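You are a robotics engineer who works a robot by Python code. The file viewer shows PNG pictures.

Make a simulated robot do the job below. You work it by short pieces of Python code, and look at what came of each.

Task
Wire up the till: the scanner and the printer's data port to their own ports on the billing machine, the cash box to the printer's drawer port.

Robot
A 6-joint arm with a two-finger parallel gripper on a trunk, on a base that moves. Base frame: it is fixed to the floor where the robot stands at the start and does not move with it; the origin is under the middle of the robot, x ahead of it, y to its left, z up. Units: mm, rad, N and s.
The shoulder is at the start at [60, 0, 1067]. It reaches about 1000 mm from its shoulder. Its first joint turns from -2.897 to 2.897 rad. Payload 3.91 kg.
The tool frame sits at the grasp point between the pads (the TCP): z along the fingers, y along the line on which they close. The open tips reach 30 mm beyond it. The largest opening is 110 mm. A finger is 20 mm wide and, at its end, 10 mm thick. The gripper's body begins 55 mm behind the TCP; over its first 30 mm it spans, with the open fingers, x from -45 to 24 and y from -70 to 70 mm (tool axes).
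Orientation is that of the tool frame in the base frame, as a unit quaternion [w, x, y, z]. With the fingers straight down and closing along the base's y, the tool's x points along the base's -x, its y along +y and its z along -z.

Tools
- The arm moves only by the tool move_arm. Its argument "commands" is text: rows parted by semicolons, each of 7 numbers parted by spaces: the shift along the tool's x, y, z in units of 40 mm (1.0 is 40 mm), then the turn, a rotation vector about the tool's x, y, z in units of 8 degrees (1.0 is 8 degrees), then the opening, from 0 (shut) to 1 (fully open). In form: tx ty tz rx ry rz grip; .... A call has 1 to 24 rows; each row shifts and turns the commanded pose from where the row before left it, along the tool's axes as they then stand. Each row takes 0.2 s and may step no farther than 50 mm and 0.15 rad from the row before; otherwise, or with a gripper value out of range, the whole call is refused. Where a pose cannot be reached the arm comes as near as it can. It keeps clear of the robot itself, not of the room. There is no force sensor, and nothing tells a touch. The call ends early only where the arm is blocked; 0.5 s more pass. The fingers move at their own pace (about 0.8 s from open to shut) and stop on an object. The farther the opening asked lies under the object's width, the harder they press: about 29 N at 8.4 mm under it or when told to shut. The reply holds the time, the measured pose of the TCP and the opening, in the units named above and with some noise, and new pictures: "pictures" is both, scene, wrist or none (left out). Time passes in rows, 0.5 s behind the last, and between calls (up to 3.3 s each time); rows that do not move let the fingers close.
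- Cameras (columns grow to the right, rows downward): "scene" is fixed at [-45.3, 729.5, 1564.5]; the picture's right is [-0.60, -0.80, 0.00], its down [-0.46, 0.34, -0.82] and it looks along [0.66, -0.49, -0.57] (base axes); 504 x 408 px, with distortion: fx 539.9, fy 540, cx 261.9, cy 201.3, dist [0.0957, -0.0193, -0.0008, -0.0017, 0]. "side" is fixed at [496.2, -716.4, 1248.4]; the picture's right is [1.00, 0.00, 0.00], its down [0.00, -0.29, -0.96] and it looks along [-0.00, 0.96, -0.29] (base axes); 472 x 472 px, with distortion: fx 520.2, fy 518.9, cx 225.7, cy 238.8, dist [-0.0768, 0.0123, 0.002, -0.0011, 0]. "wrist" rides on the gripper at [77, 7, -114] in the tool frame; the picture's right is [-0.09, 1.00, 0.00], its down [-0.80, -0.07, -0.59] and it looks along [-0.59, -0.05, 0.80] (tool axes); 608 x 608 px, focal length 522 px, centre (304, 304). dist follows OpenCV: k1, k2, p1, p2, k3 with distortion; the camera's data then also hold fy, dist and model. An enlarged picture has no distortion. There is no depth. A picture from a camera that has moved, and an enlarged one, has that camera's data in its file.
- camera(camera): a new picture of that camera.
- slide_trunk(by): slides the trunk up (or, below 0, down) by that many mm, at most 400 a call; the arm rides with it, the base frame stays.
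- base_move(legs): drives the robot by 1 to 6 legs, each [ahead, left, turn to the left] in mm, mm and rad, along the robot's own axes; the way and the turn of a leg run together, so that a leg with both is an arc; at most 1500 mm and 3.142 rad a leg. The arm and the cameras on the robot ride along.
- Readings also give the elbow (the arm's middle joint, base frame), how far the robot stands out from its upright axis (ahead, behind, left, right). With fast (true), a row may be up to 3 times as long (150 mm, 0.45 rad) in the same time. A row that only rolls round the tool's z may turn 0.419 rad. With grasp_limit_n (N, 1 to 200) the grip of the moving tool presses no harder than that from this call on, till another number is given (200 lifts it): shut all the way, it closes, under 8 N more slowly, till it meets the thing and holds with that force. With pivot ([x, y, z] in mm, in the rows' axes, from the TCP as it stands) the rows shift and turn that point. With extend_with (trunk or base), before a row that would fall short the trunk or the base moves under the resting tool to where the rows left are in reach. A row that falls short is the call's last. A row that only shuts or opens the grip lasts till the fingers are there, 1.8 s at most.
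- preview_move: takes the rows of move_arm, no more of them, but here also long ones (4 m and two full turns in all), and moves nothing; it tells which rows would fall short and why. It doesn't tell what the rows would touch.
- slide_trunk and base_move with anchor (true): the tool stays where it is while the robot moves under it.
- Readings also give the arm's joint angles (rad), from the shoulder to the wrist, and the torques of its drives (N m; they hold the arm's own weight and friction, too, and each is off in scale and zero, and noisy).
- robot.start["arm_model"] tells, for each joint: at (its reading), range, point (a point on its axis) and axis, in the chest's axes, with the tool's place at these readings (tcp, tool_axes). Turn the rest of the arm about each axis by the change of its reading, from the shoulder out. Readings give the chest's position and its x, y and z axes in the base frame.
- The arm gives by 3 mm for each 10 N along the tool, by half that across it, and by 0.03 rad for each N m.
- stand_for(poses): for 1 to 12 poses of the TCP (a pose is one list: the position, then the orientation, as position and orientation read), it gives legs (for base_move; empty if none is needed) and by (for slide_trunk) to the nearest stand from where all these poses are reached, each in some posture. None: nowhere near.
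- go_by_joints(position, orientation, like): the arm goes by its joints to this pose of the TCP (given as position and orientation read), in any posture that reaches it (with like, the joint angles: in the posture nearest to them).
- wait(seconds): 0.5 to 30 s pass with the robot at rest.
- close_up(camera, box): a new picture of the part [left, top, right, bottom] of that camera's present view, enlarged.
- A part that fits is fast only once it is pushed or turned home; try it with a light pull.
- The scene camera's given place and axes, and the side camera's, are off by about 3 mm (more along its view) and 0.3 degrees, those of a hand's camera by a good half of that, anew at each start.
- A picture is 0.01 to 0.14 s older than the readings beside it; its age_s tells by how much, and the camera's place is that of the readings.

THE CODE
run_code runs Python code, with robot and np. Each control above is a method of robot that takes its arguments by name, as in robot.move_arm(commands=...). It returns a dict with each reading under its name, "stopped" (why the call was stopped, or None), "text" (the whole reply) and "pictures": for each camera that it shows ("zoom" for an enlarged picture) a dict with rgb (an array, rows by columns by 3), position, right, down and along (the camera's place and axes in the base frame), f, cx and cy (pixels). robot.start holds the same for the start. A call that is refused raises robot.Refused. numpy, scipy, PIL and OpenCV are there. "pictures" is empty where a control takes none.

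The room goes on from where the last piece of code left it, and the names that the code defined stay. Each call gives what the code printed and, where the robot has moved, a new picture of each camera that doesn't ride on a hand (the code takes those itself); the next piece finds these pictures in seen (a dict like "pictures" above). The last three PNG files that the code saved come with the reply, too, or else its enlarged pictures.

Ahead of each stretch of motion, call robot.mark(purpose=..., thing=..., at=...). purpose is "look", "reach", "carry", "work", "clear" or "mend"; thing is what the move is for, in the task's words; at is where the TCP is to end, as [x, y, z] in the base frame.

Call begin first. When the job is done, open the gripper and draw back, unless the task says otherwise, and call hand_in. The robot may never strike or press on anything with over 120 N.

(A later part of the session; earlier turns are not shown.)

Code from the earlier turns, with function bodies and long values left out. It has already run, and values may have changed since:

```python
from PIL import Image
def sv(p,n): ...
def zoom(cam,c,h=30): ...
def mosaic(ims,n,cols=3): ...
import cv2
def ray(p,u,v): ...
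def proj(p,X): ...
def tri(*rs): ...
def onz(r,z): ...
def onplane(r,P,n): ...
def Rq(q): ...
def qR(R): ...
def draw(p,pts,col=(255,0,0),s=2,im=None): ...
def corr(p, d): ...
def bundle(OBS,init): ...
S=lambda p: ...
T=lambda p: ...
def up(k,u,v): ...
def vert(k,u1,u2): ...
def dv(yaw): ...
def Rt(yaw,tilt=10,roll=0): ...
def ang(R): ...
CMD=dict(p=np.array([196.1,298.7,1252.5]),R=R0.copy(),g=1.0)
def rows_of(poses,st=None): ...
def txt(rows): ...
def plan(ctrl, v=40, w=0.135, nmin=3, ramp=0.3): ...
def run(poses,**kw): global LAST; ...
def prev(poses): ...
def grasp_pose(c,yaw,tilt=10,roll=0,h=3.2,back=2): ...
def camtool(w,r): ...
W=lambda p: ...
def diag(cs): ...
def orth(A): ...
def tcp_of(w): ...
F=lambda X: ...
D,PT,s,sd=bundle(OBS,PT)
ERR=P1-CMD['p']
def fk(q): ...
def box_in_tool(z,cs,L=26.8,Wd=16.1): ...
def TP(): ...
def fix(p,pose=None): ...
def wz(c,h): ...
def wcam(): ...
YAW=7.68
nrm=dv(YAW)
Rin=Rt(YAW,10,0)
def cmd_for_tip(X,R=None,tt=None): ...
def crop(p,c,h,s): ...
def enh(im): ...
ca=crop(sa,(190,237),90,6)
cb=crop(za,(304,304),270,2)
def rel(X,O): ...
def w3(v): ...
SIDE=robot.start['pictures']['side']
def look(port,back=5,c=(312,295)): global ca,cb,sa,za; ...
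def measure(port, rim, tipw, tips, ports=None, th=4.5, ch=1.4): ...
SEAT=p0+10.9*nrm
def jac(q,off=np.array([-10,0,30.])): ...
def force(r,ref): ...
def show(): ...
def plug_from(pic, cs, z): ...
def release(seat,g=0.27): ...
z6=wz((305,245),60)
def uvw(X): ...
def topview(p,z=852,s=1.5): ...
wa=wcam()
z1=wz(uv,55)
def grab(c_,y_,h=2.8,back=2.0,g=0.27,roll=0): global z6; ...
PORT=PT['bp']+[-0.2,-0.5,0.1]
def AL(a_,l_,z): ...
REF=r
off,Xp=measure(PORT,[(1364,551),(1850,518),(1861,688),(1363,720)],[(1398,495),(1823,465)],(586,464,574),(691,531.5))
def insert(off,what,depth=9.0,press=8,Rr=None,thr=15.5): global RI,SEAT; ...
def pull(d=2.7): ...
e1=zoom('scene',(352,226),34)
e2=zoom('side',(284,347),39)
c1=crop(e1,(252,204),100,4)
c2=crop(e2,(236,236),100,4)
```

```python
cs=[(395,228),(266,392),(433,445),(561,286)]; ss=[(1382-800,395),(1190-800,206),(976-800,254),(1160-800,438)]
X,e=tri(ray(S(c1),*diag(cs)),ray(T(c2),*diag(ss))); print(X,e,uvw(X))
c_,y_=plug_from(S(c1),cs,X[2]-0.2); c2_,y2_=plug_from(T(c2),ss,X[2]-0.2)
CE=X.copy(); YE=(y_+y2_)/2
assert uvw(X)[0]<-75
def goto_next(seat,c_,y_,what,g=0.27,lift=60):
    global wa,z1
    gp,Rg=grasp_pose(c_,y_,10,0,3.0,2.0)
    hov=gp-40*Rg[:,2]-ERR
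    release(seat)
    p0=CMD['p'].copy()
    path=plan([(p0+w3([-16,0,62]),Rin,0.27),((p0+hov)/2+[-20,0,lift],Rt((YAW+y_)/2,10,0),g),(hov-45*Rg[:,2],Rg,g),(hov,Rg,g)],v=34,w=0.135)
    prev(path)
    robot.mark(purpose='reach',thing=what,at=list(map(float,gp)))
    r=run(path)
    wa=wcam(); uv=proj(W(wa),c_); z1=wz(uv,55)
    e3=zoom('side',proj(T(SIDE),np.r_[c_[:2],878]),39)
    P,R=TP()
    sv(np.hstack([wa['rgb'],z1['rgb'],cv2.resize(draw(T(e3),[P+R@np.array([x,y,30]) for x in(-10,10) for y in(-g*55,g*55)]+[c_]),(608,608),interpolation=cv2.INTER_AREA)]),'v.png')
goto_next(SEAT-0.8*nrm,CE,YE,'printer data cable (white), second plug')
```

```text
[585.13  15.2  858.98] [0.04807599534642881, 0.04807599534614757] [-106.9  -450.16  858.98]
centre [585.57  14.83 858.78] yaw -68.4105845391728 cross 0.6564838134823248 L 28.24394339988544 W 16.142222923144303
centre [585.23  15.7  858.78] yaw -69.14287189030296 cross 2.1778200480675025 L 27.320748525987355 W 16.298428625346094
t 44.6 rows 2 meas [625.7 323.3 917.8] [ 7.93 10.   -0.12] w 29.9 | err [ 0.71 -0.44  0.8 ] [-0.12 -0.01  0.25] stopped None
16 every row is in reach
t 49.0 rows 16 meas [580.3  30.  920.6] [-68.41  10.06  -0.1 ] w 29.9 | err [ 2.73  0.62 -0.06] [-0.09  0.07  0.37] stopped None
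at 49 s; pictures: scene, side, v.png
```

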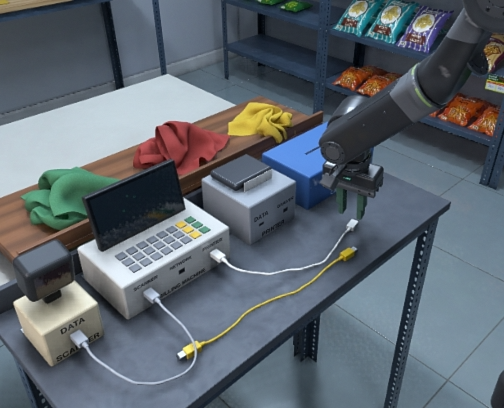

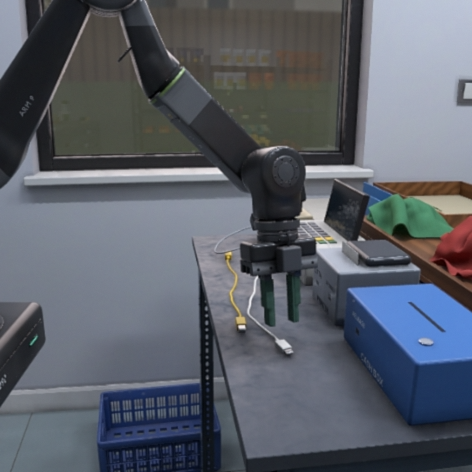

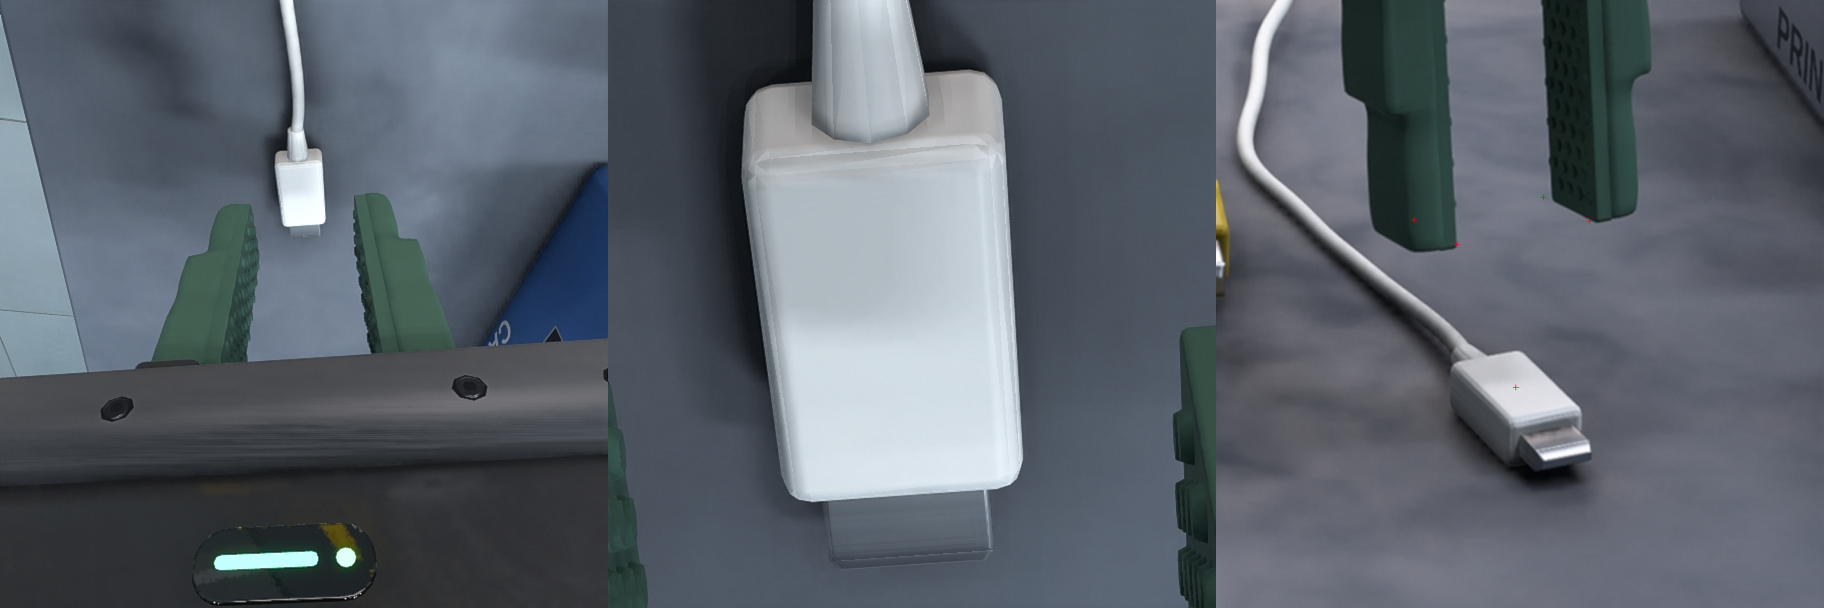

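```python
gc3=[(747-608,168),(1003-608,151),(1020-608,485),(789-608,503)]
print(box_in_tool(z1,gc3))
c_,y_=plug_from(W(z1),[gc3[3],gc3[0],gc3[1],gc3[2]],859.5)
assert np.linalg.norm(c_[:2]-CE[:2])<3.5 and abs(y_-YE)<3
def grab(c_,y_,h=2.8,back=2.0,g=0.27,roll=0):
    gp,Rg=grasp_pose(c_,y_,10,roll,h,back); p=gp-ERR
    r=run(plan([(p-15*Rg[:,2],Rg,g),(p,Rg,g)],v=14)+[(p,Rg,0.0)])
    global z6
    z6=wz((305,245),60); s4=zoom('side',proj(T(SIDE),np.r_[c_[:2],875]),39)
    sv(np.hstack([wcam()['rgb'],z6['rgb'],cv2.resize(s4['rgb'],(608,608))]),'v.png')
grab(c_,y_,h=3.0)
```

```text
(array([584.26,  12.99, 859.86]), np.float64(-69.66185224997955), array([-4.91, -1.61, 63.7 ]), np.float64(2.2546348237065104))
centre [584.33  12.76 859.5 ] yaw -69.71448216049254 cross 0.3571216773363233 L 26.737864355152446 W 16.276338224356504
t 50.9 rows 5 meas [582.   21.2 882.3] [-69.84   9.91  -0.36] w 16.1 | err [2.6  0.69 1.03] [-0.04  0.37 -0.12] stopped None
at 51 s; pictures: scene, side, v.png
```

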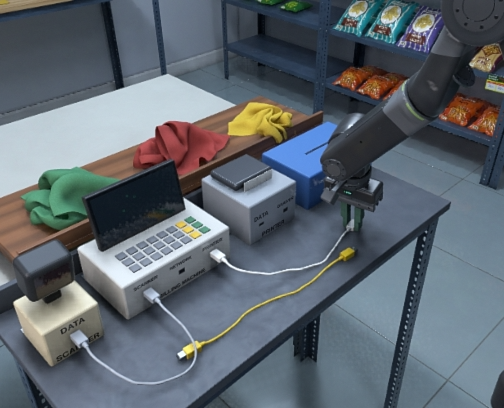

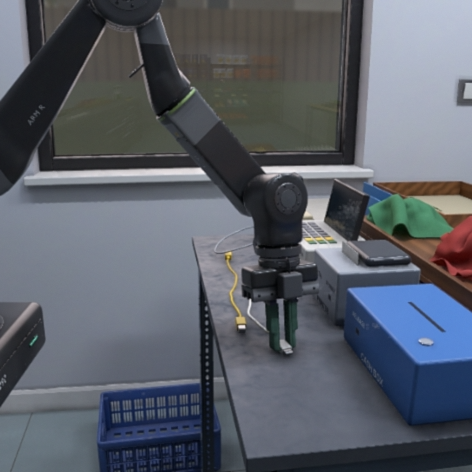

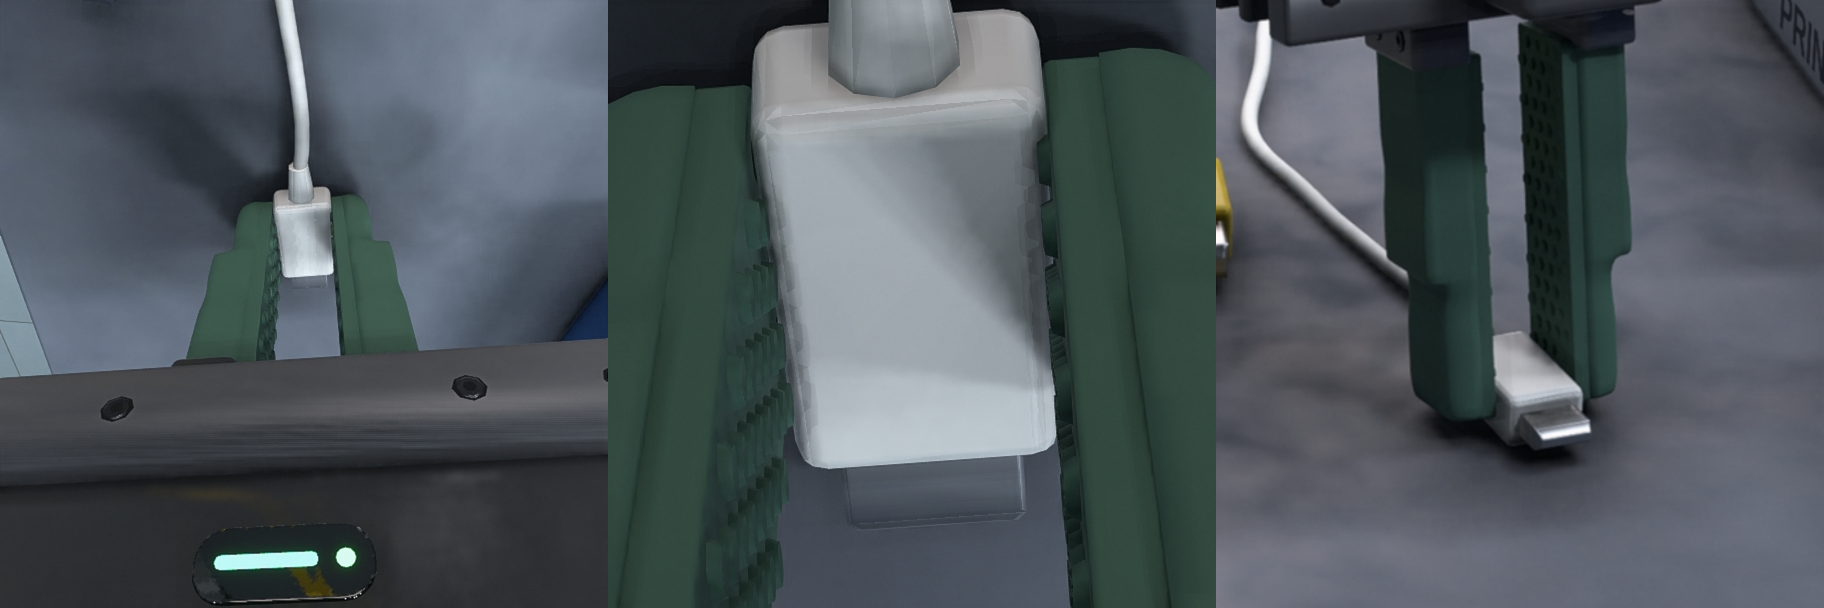

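```python
tip_t=np.array([-24.6,-0.2,33.6])
PORT=PT['pd']+[-0.3,-1.0,-0.6]
pre=cmd_for_tip(PORT-8*nrm); p0=CMD['p'].copy()
ctrl=[(p0+[0,4,42],Rt(-68,10,0),0),(AL(-95,-350,pre[2]+12),Rt(-30,10,0),0),(pre-40*nrm+[0,0,4],Rt(5,10,0),0),(pre,Rin,0)]
path=plan(ctrl,v=24,w=0.12); prev(path)
robot.mark(purpose='carry',thing="white cable's plug to the printer's DATA port",at=list(map(float,pre+ERR)))
r=run(path); REF=r
look(PORT,c=(312,298))
```

```text
17 every row is in reach
t 54.7 rows 17 meas [629.6 193.9 919.7] [ 7.62 10.02  0.25] w 16.1 | err [ 2.29 -0.18  1.2 ] [ 0.25  0.01 -0.06] stopped None
at 55 s; pictures: scene, side
```

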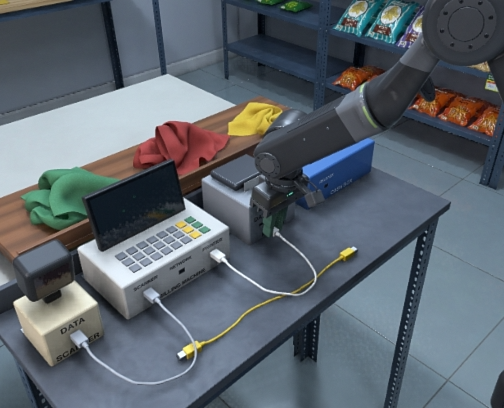

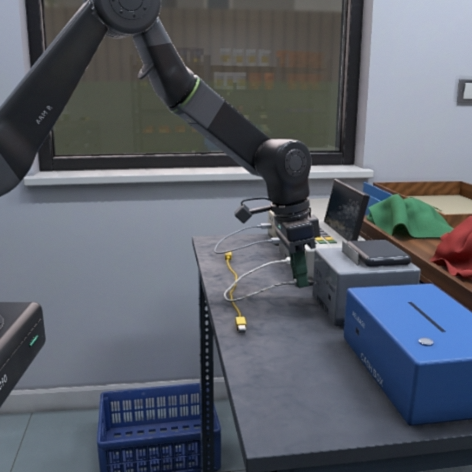

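View /workdir/runs/start0/z.png

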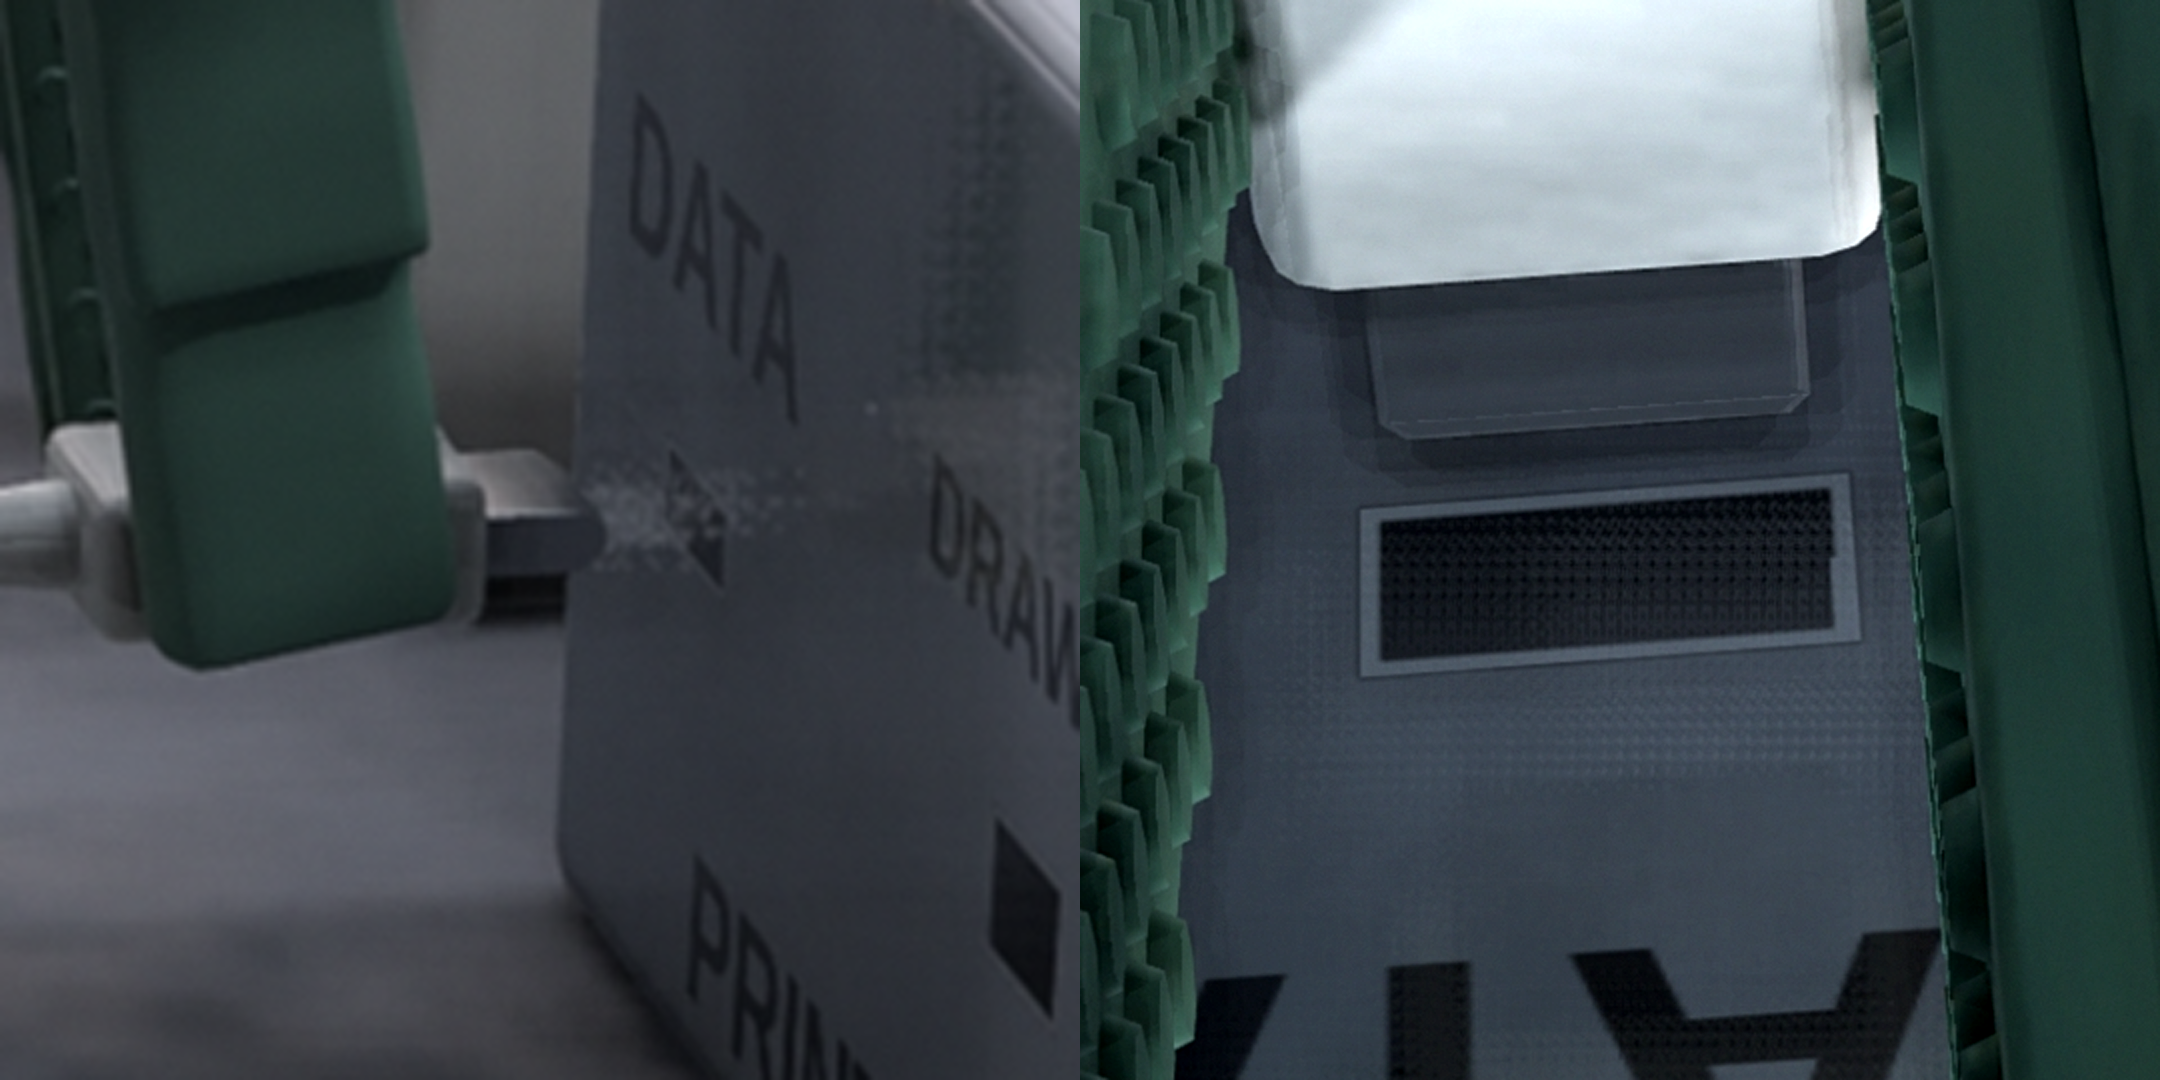

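```python
off,Xp=measure(PORT,[(1358,509),(1850,473),(1861,640),(1360,679)],[(1381,424),(1809,395)],(584,449,574),(697,520))
print(off,Xp-PORT,proj(T(ca),PT['pd']))
assert abs(off[1])<1.5 and abs(off[2])<1.5
ok=insert(off,"push the white plug into the printer's DATA port")
```

```text
port [667.18 197.66 891.24] wrist [-0.   -0.07 -0.99] side [0.48 0.   0.54]
width 11.911489593743617 skew 0.06525108246245859 along wrist -8.67458224951887 along side -8.407437078187554 lat 0.297942217601723 dz 1.0298252288556569
[-8.54  0.3   1.03] [-0.32 -0.32  0.49] [695.74 519.12]
t 56.2 rows 6 meas [642.6 196.8 919.9] [ 7.58  9.07 -0.14] w 16.1 | err [-2.14  0.67  2.43] [-0.26  0.9  -0.1 ] stopped None
force [11.48 -0.71 -1.1 ]
t 57.1 rows 4 meas [647.3 197.2 920.2] [ 7.57  8.72 -0.23] w 16.1 | err [-5.37  0.01  2.73] [-0.4   1.24 -0.11] stopped None
force [20.93 -1.4  -1.25]
at 57 s; pictures: scene, side, v.png
```

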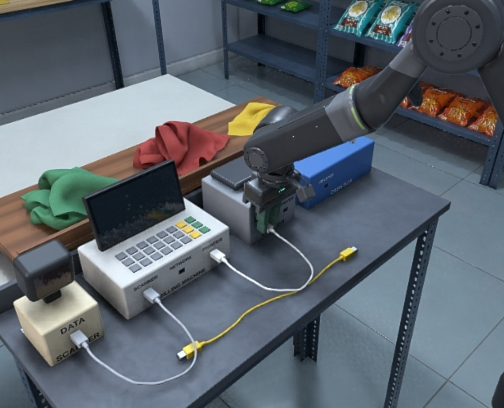

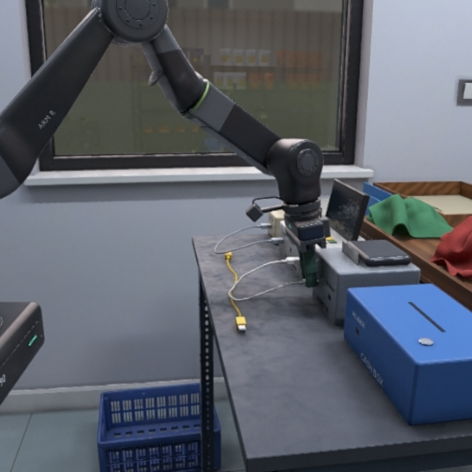

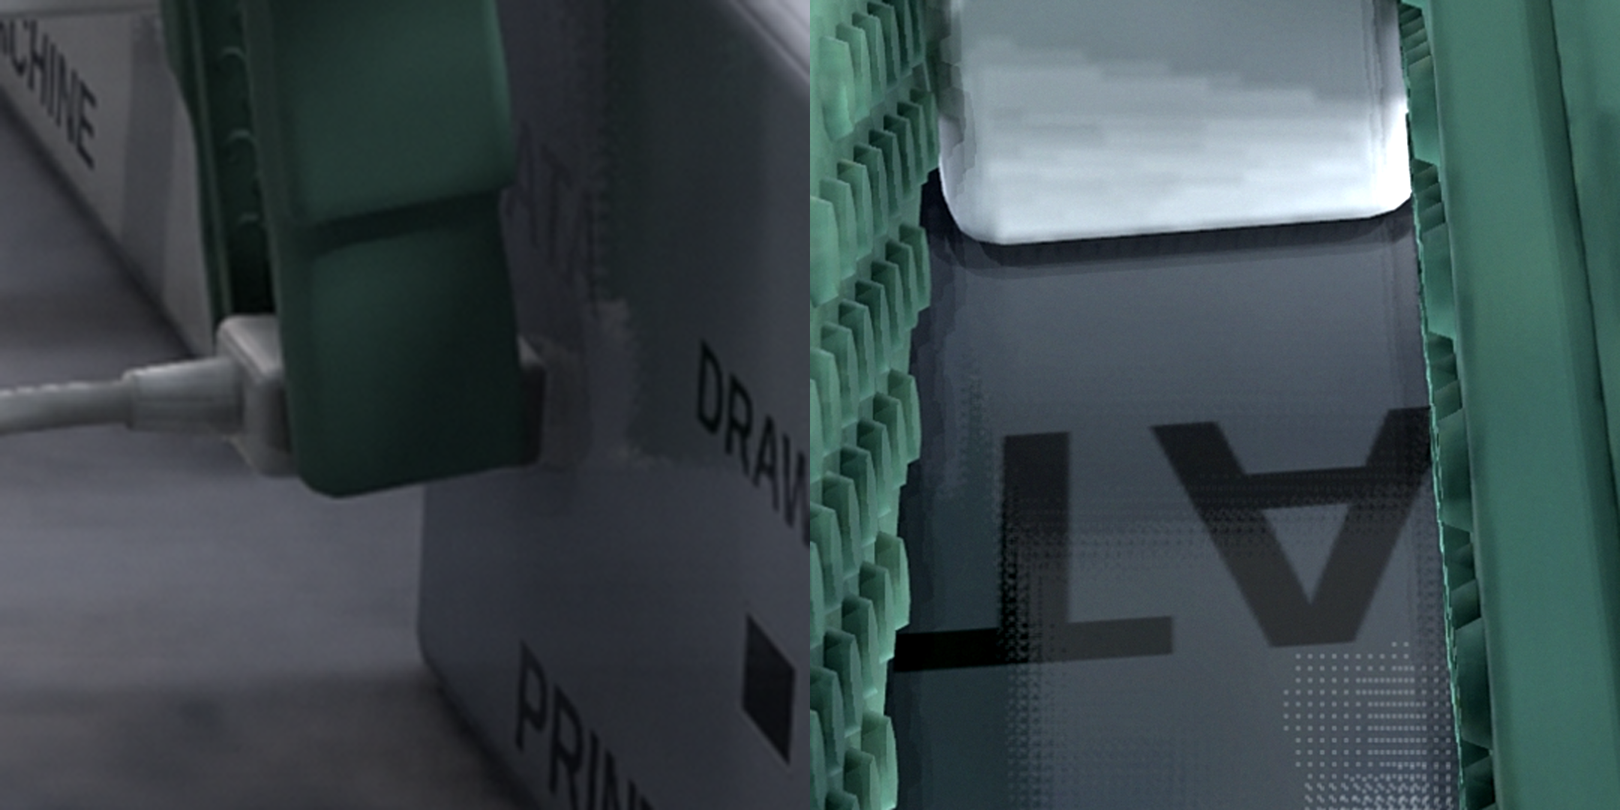

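```python
pull()
e1=zoom('scene',(348,254),34); e2=zoom('side',(241,324),39); e3=zoom('side',(245,285),45); e4=zoom('scene',(285,285),45)
c1=crop(e1,(252,204),100,4); c2=crop(e2,(236,236),100,4)
mosaic([c1['rgb'],c2['rgb'],e3['rgb'],e4['rgb']],'y.png',2); sv(np.array(Image.open('y.png'))[:1280],'y.png')
sv(topview(S(robot.camera(camera='scene')['pictures']['scene'])),'t.png')
```

```text
t 58.0 rows 4 meas [646.2 197.8 918.2] [ 7.58 10.1  -0.21] w 16.1 | err [4.14 2.04 0.73] [-0.19 -0.13 -0.1 ] stopped None
force [-1.68  0.13  0.38] [-0.86, -24.04, 0.28, -5.81, -0.78, 0.25, 0.04] [-0.71, -23.58, 0.35, -6.65, -0.96, -0.05, 0.0]
at 58 s; pictures: scene, side, v.png, y.png, t.png
```

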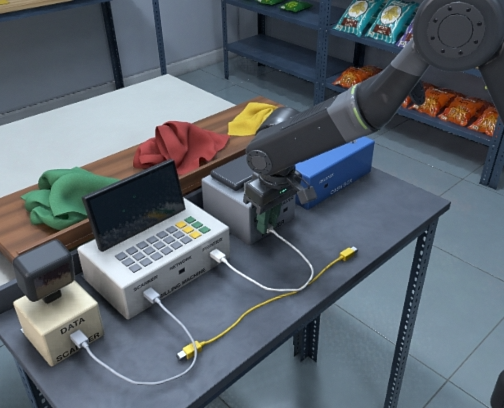

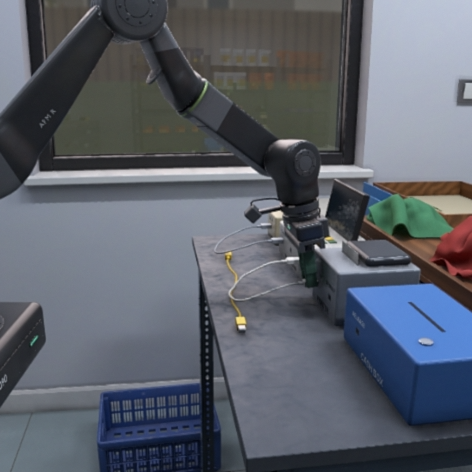

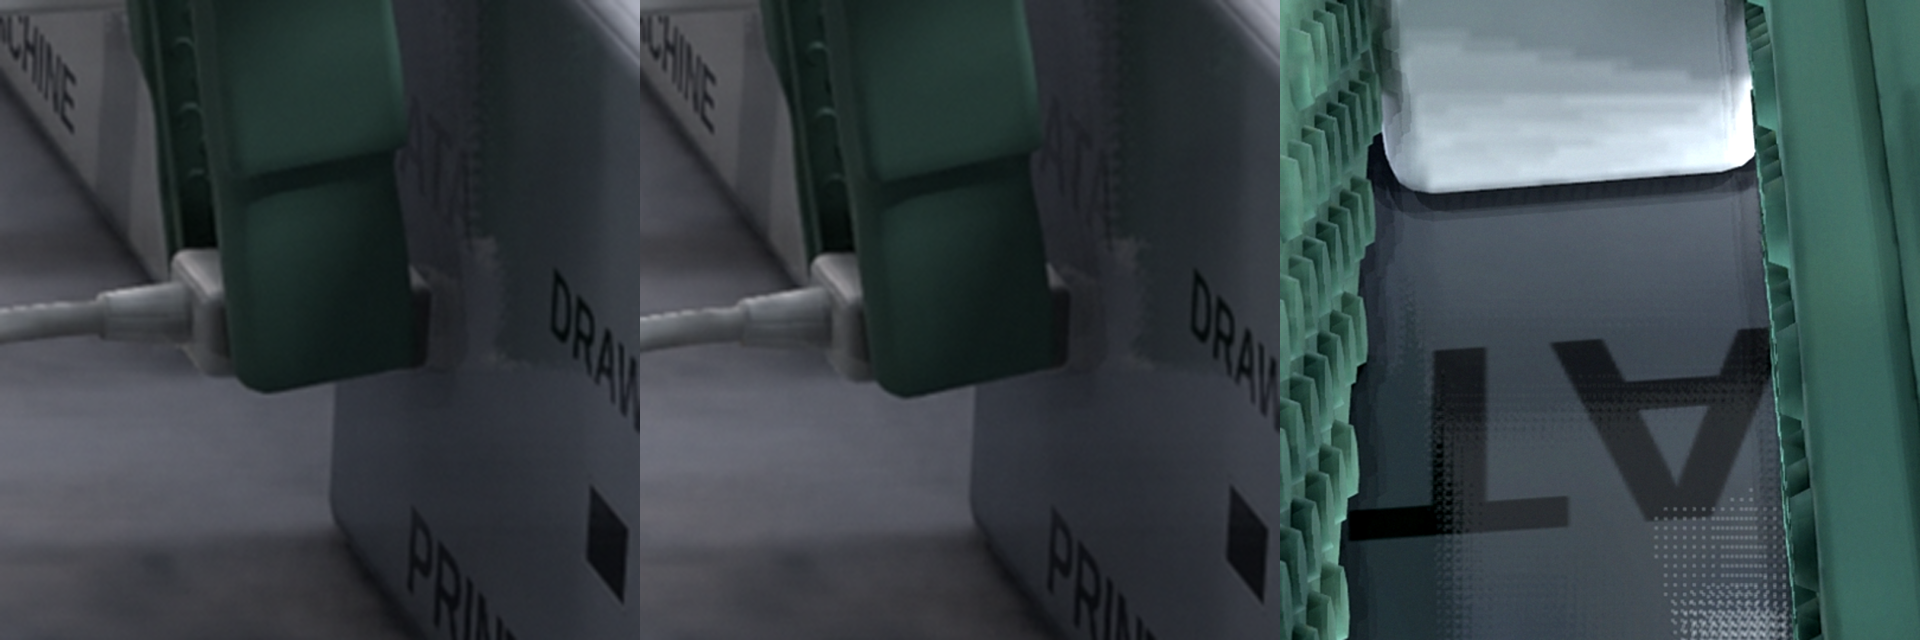

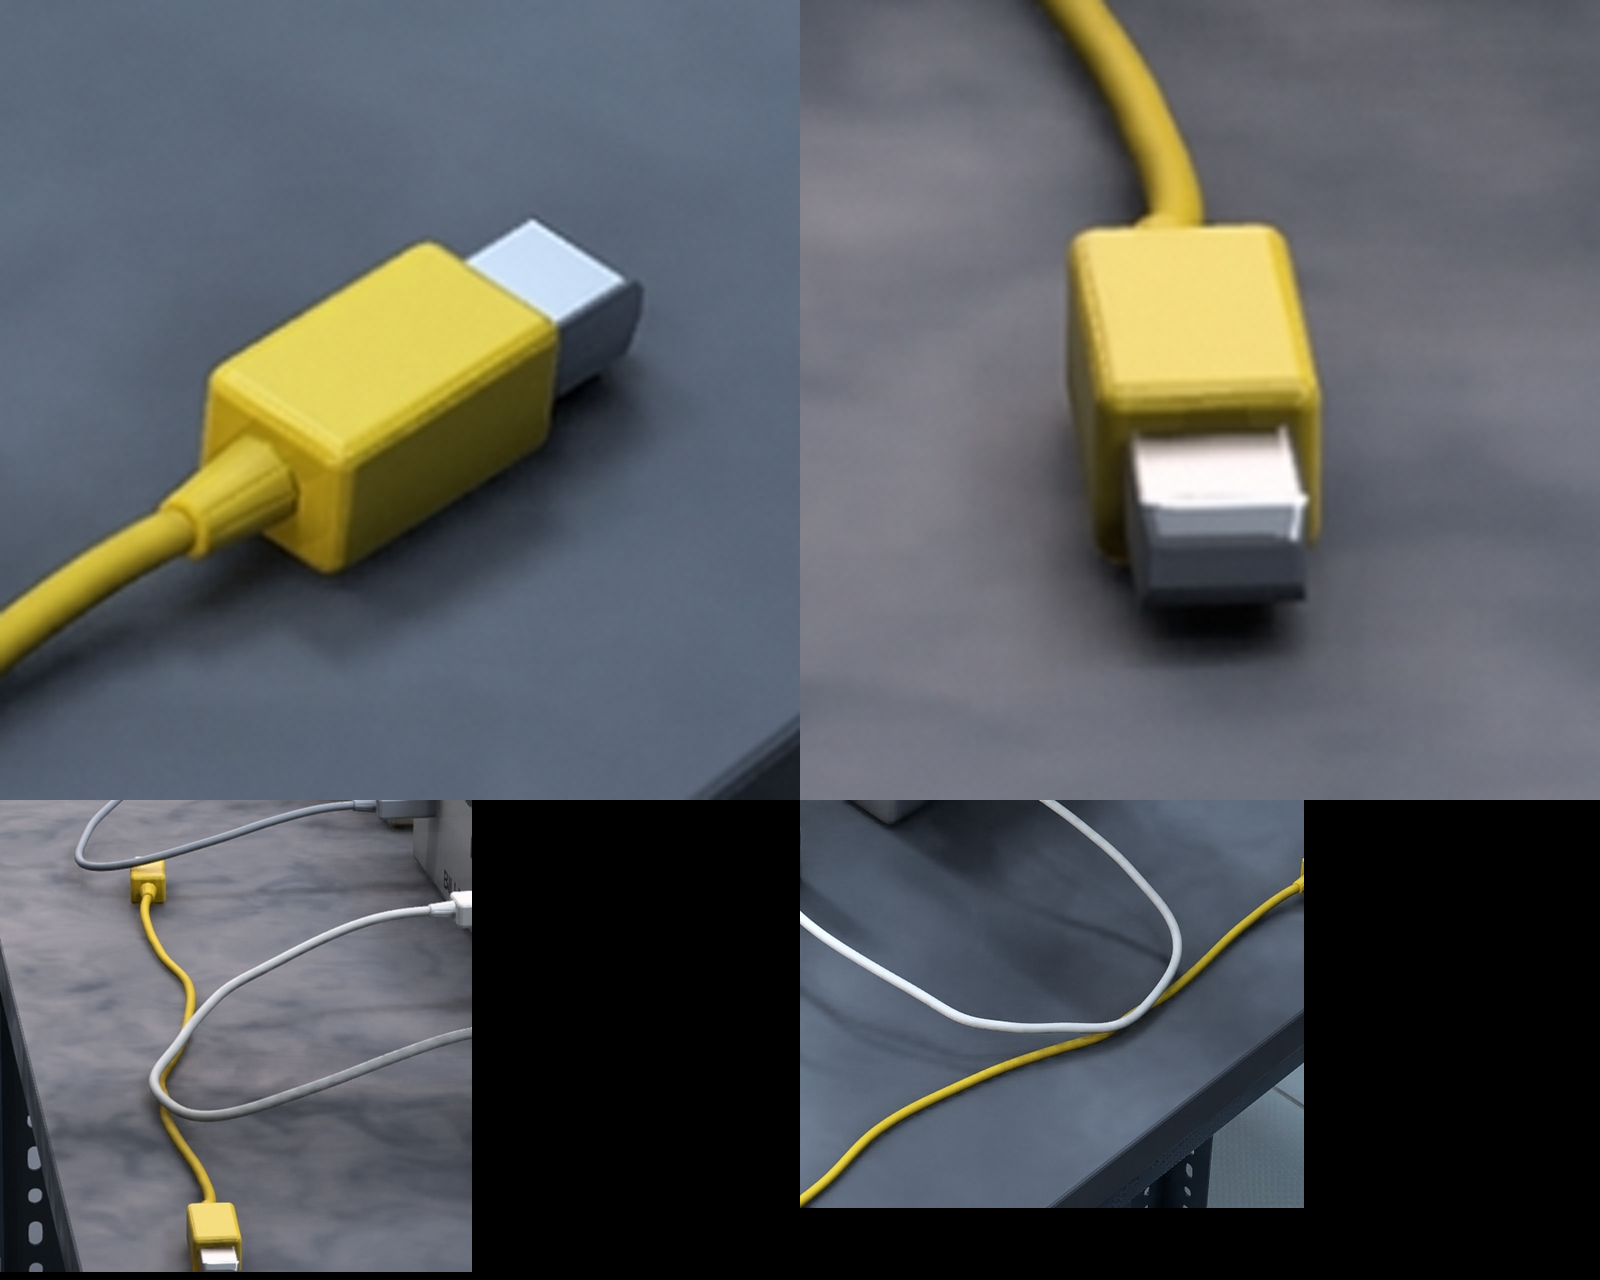

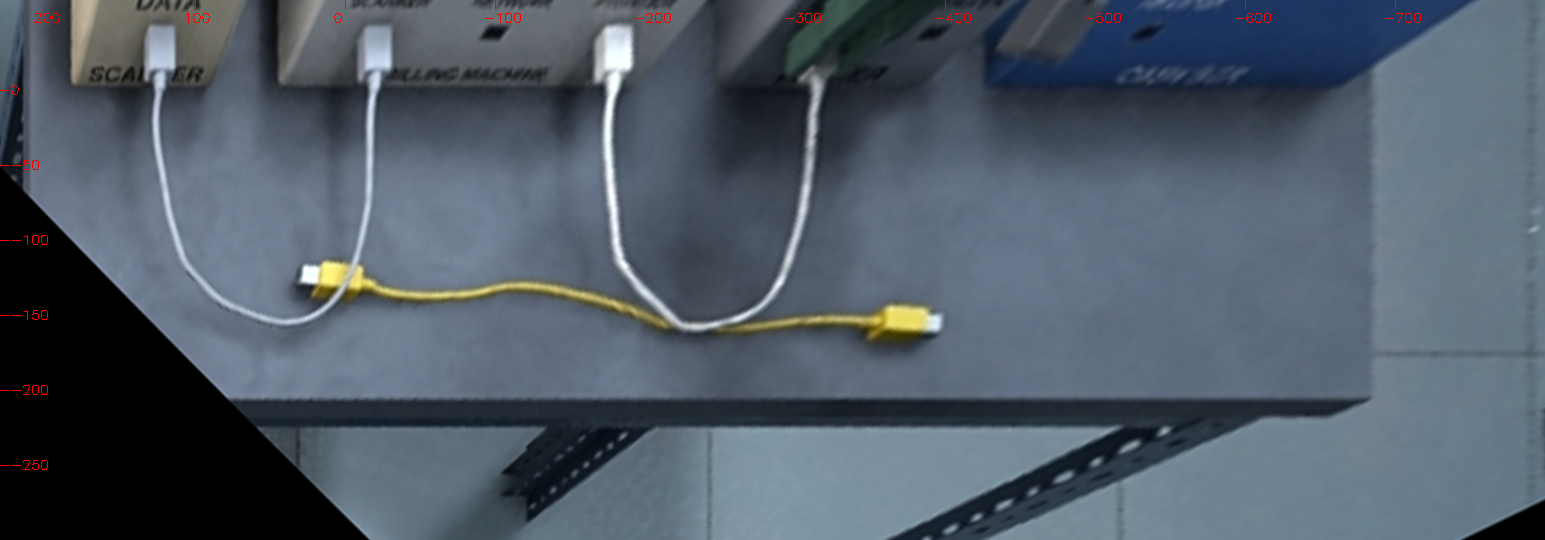

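```python
r=run([(SEAT-3.7*nrm,RI,0)]); print(r['joint torques'],force(r,REF))
old=ca; look(PORT); sv(np.hstack([cv2.resize(x,(640,640),interpolation=cv2.INTER_AREA) for x in (old['rgb'],ca['rgb'],enh(cb['rgb']))]),'v.png')
cs=[(428,238),(211,377),(342,466),(560,322)]; ss=[(1318-800,394),(1280-800,224),(1072-800,229),(1103-800,401)]
X,e=tri(ray(S(c1),*diag(cs)),ray(T(c2),*diag(ss))); print(X,e,uvw(X))
c_,y_=plug_from(S(c1),cs,X[2]-0.2); c2_,y2_=plug_from(T(c2),ss,X[2]-0.2)
CE=X.copy(); YE=(y_+y2_)/2
```

```text
t 58.3 rows 1 meas [646.1 197.9 918.1] [ 7.58 10.22 -0.22] w 16.1 | err [5.03 2.27 0.63] [-0.19 -0.25 -0.1 ] stopped None
[-2.63, -23.72, 0.23, -4.71, -0.2, 0.88, -0.05] [-5.55  2.23  1.04]
[520.4   93.7  862.34] [0.04693755708747395, 0.046937557087516575] [-160.56 -363.72  862.34]
centre [520.57  93.58 862.14] yaw -85.10278375839867 cross -1.176649983358942 L 27.402784350194104 W 14.690570302749094
centre [520.34  94.02 862.14] yaw -86.39572615751933 cross 0.5805935898587506 L 28.05135881559294 W 15.152263802789804
at 58 s; pictures: scene, side, v.png
```

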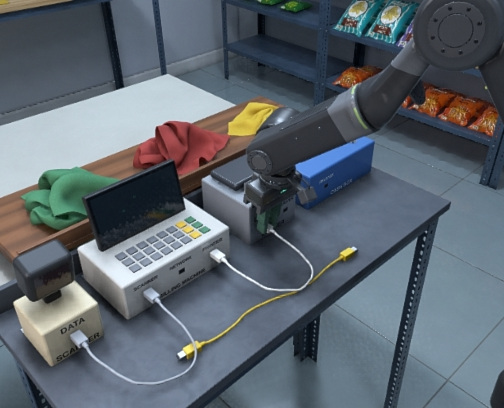

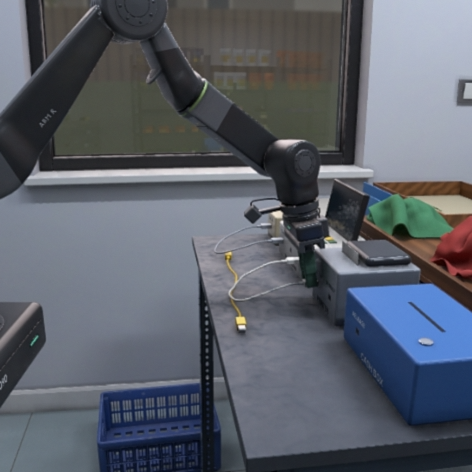

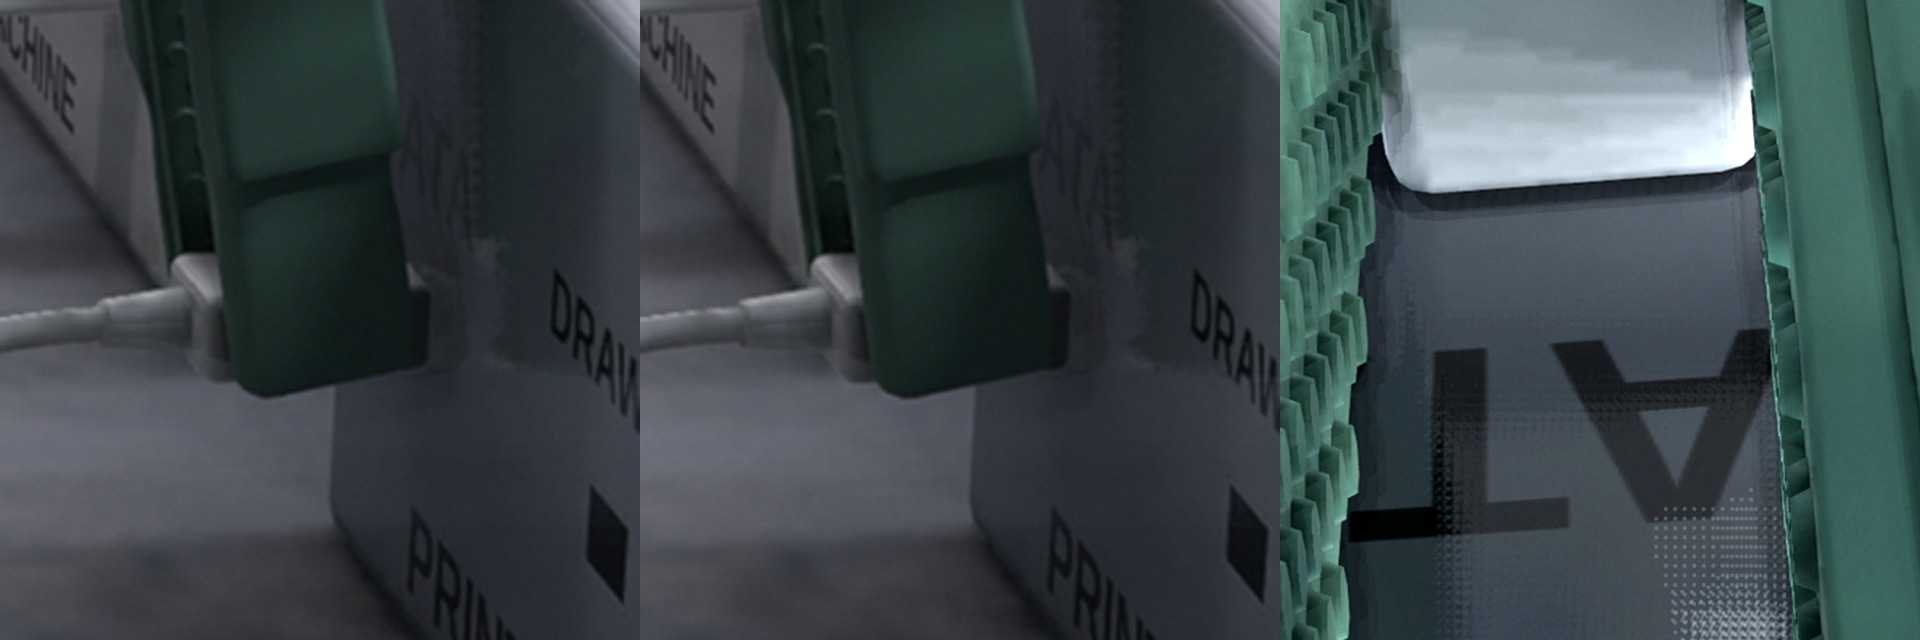

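```python
goto_next(SEAT-1.5*nrm,CE,YE,'cash box cable (yellow), first plug',lift=50)
```

```text
t 59.4 rows 2 meas [645.8 196.4 918.9] [7.5  9.9  0.16] w 29.8 | err [2.55 0.47 1.43] [ 0.14  0.12 -0.18] stopped None
17 every row is in reach
t 63.2 rows 17 meas [520.1 107.9 920.8] [-85.61  10.06  -0.06] w 29.8 | err [ 3.19 -0.9   0.14] [-0.07  0.06  0.14] stopped None
at 63 s; pictures: scene, side, v.png
```

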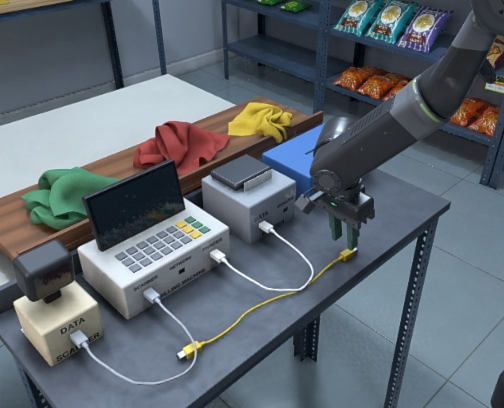

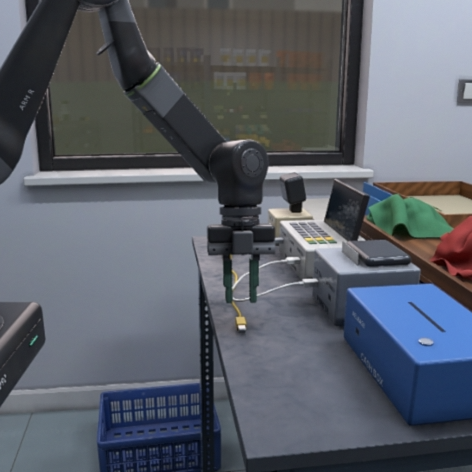

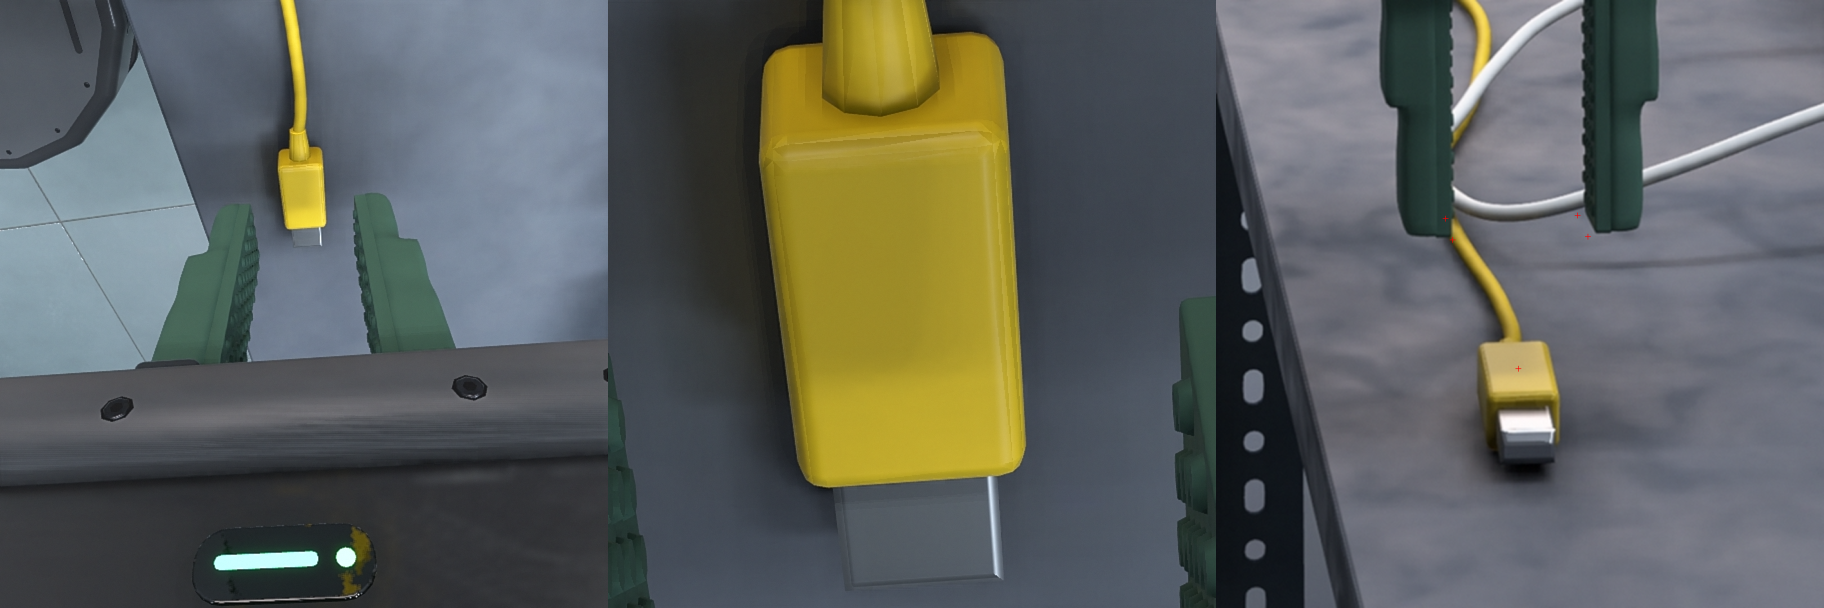

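```python
gc3=[(764-608,150),(1006-608,134),(1023-608,471),(804-608,489)]
print(box_in_tool(z1,gc3,27.0,15.0))
c_,y_=plug_from(W(z1),[gc3[3],gc3[0],gc3[1],gc3[2]],862.1)
assert np.linalg.norm(c_[:2]-CE[:2])<3.5 and abs(y_-YE)<3
grab(c_,y_,h=3.0,back=2.3)
```

```text
(array([519.57,  92.24, 862.01]), np.float64(-86.66617186143716), array([-4.94, -0.94, 61.52]), np.float64(3.1855915558491006))
centre [519.56  92.32 862.1 ] yaw -86.74653121381357 cross 0.5781286495384848 L 26.80138531922792 W 15.22422954748377
t 65.0 rows 5 meas [519.4 101.5 883.5] [-86.59  10.14  -0.06] w 15.2 | err [2.7  0.7  2.23] [-0.15  0.05  0.16] stopped None
at 65 s; pictures: scene, side, v.png
```

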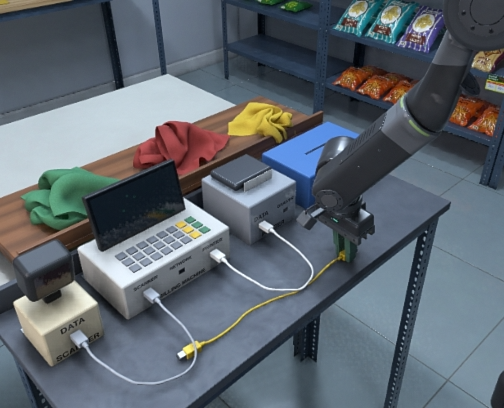

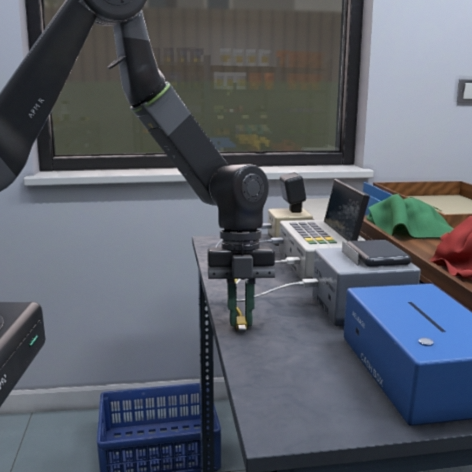

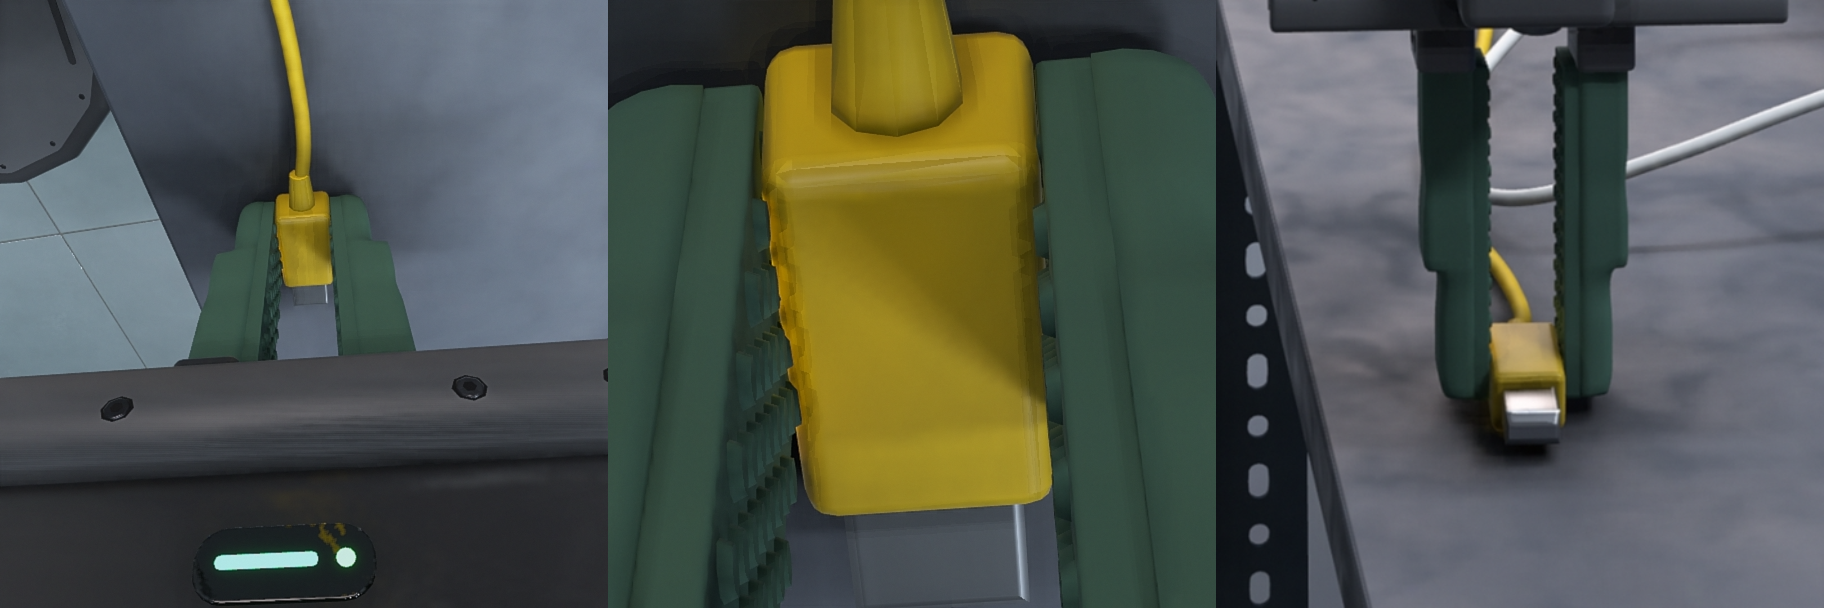

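```python
tip_t=np.array([-28.7,-0.1,31.9])
PORT=PT['cb']+[-0.5,-1.6,-1.2]
pre=cmd_for_tip(PORT-8*nrm); p0=CMD['p'].copy(); print(uvw(pre+ERR),uvw(p0+ERR))
zc=pre[2]-4
ctrl=[(AL(-168,-385,zc),Rt(-86,10,0),0),(AL(-192,-470,zc),Rt(-78,10,0),0),(AL(-185,-535,zc),Rt(-62,10,0),0)]
path=plan(ctrl,v=22,w=0.12); prev(path)
robot.mark(purpose='carry',thing="yellow cable's plug to the cash box, drawing the cable clear of the other loops",at=list(map(float,pre+ERR)))
r=run(path)
sv(topview(S(robot.camera(camera='scene')['pictures']['scene'])),'t.png')
e3=zoom('side',(245,290),50); e4=zoom('scene',(275,298),45); sv(np.hstack([e3['rgb'][:408],e4['rgb']]),'y.png')
```

```text
[ -43.   -486.27  916.66] [-160.99 -357.48  882.34]
12 every row is in reach
t 67.8 rows 12 meas [522.3 -79.8 913.3] [-61.82  10.23   0.11] w 15.2 | err [ 3.23 -0.48  1.71] [-0.15 -0.2   0.18] stopped None
at 68 s; pictures: scene, side, t.png, y.png
```

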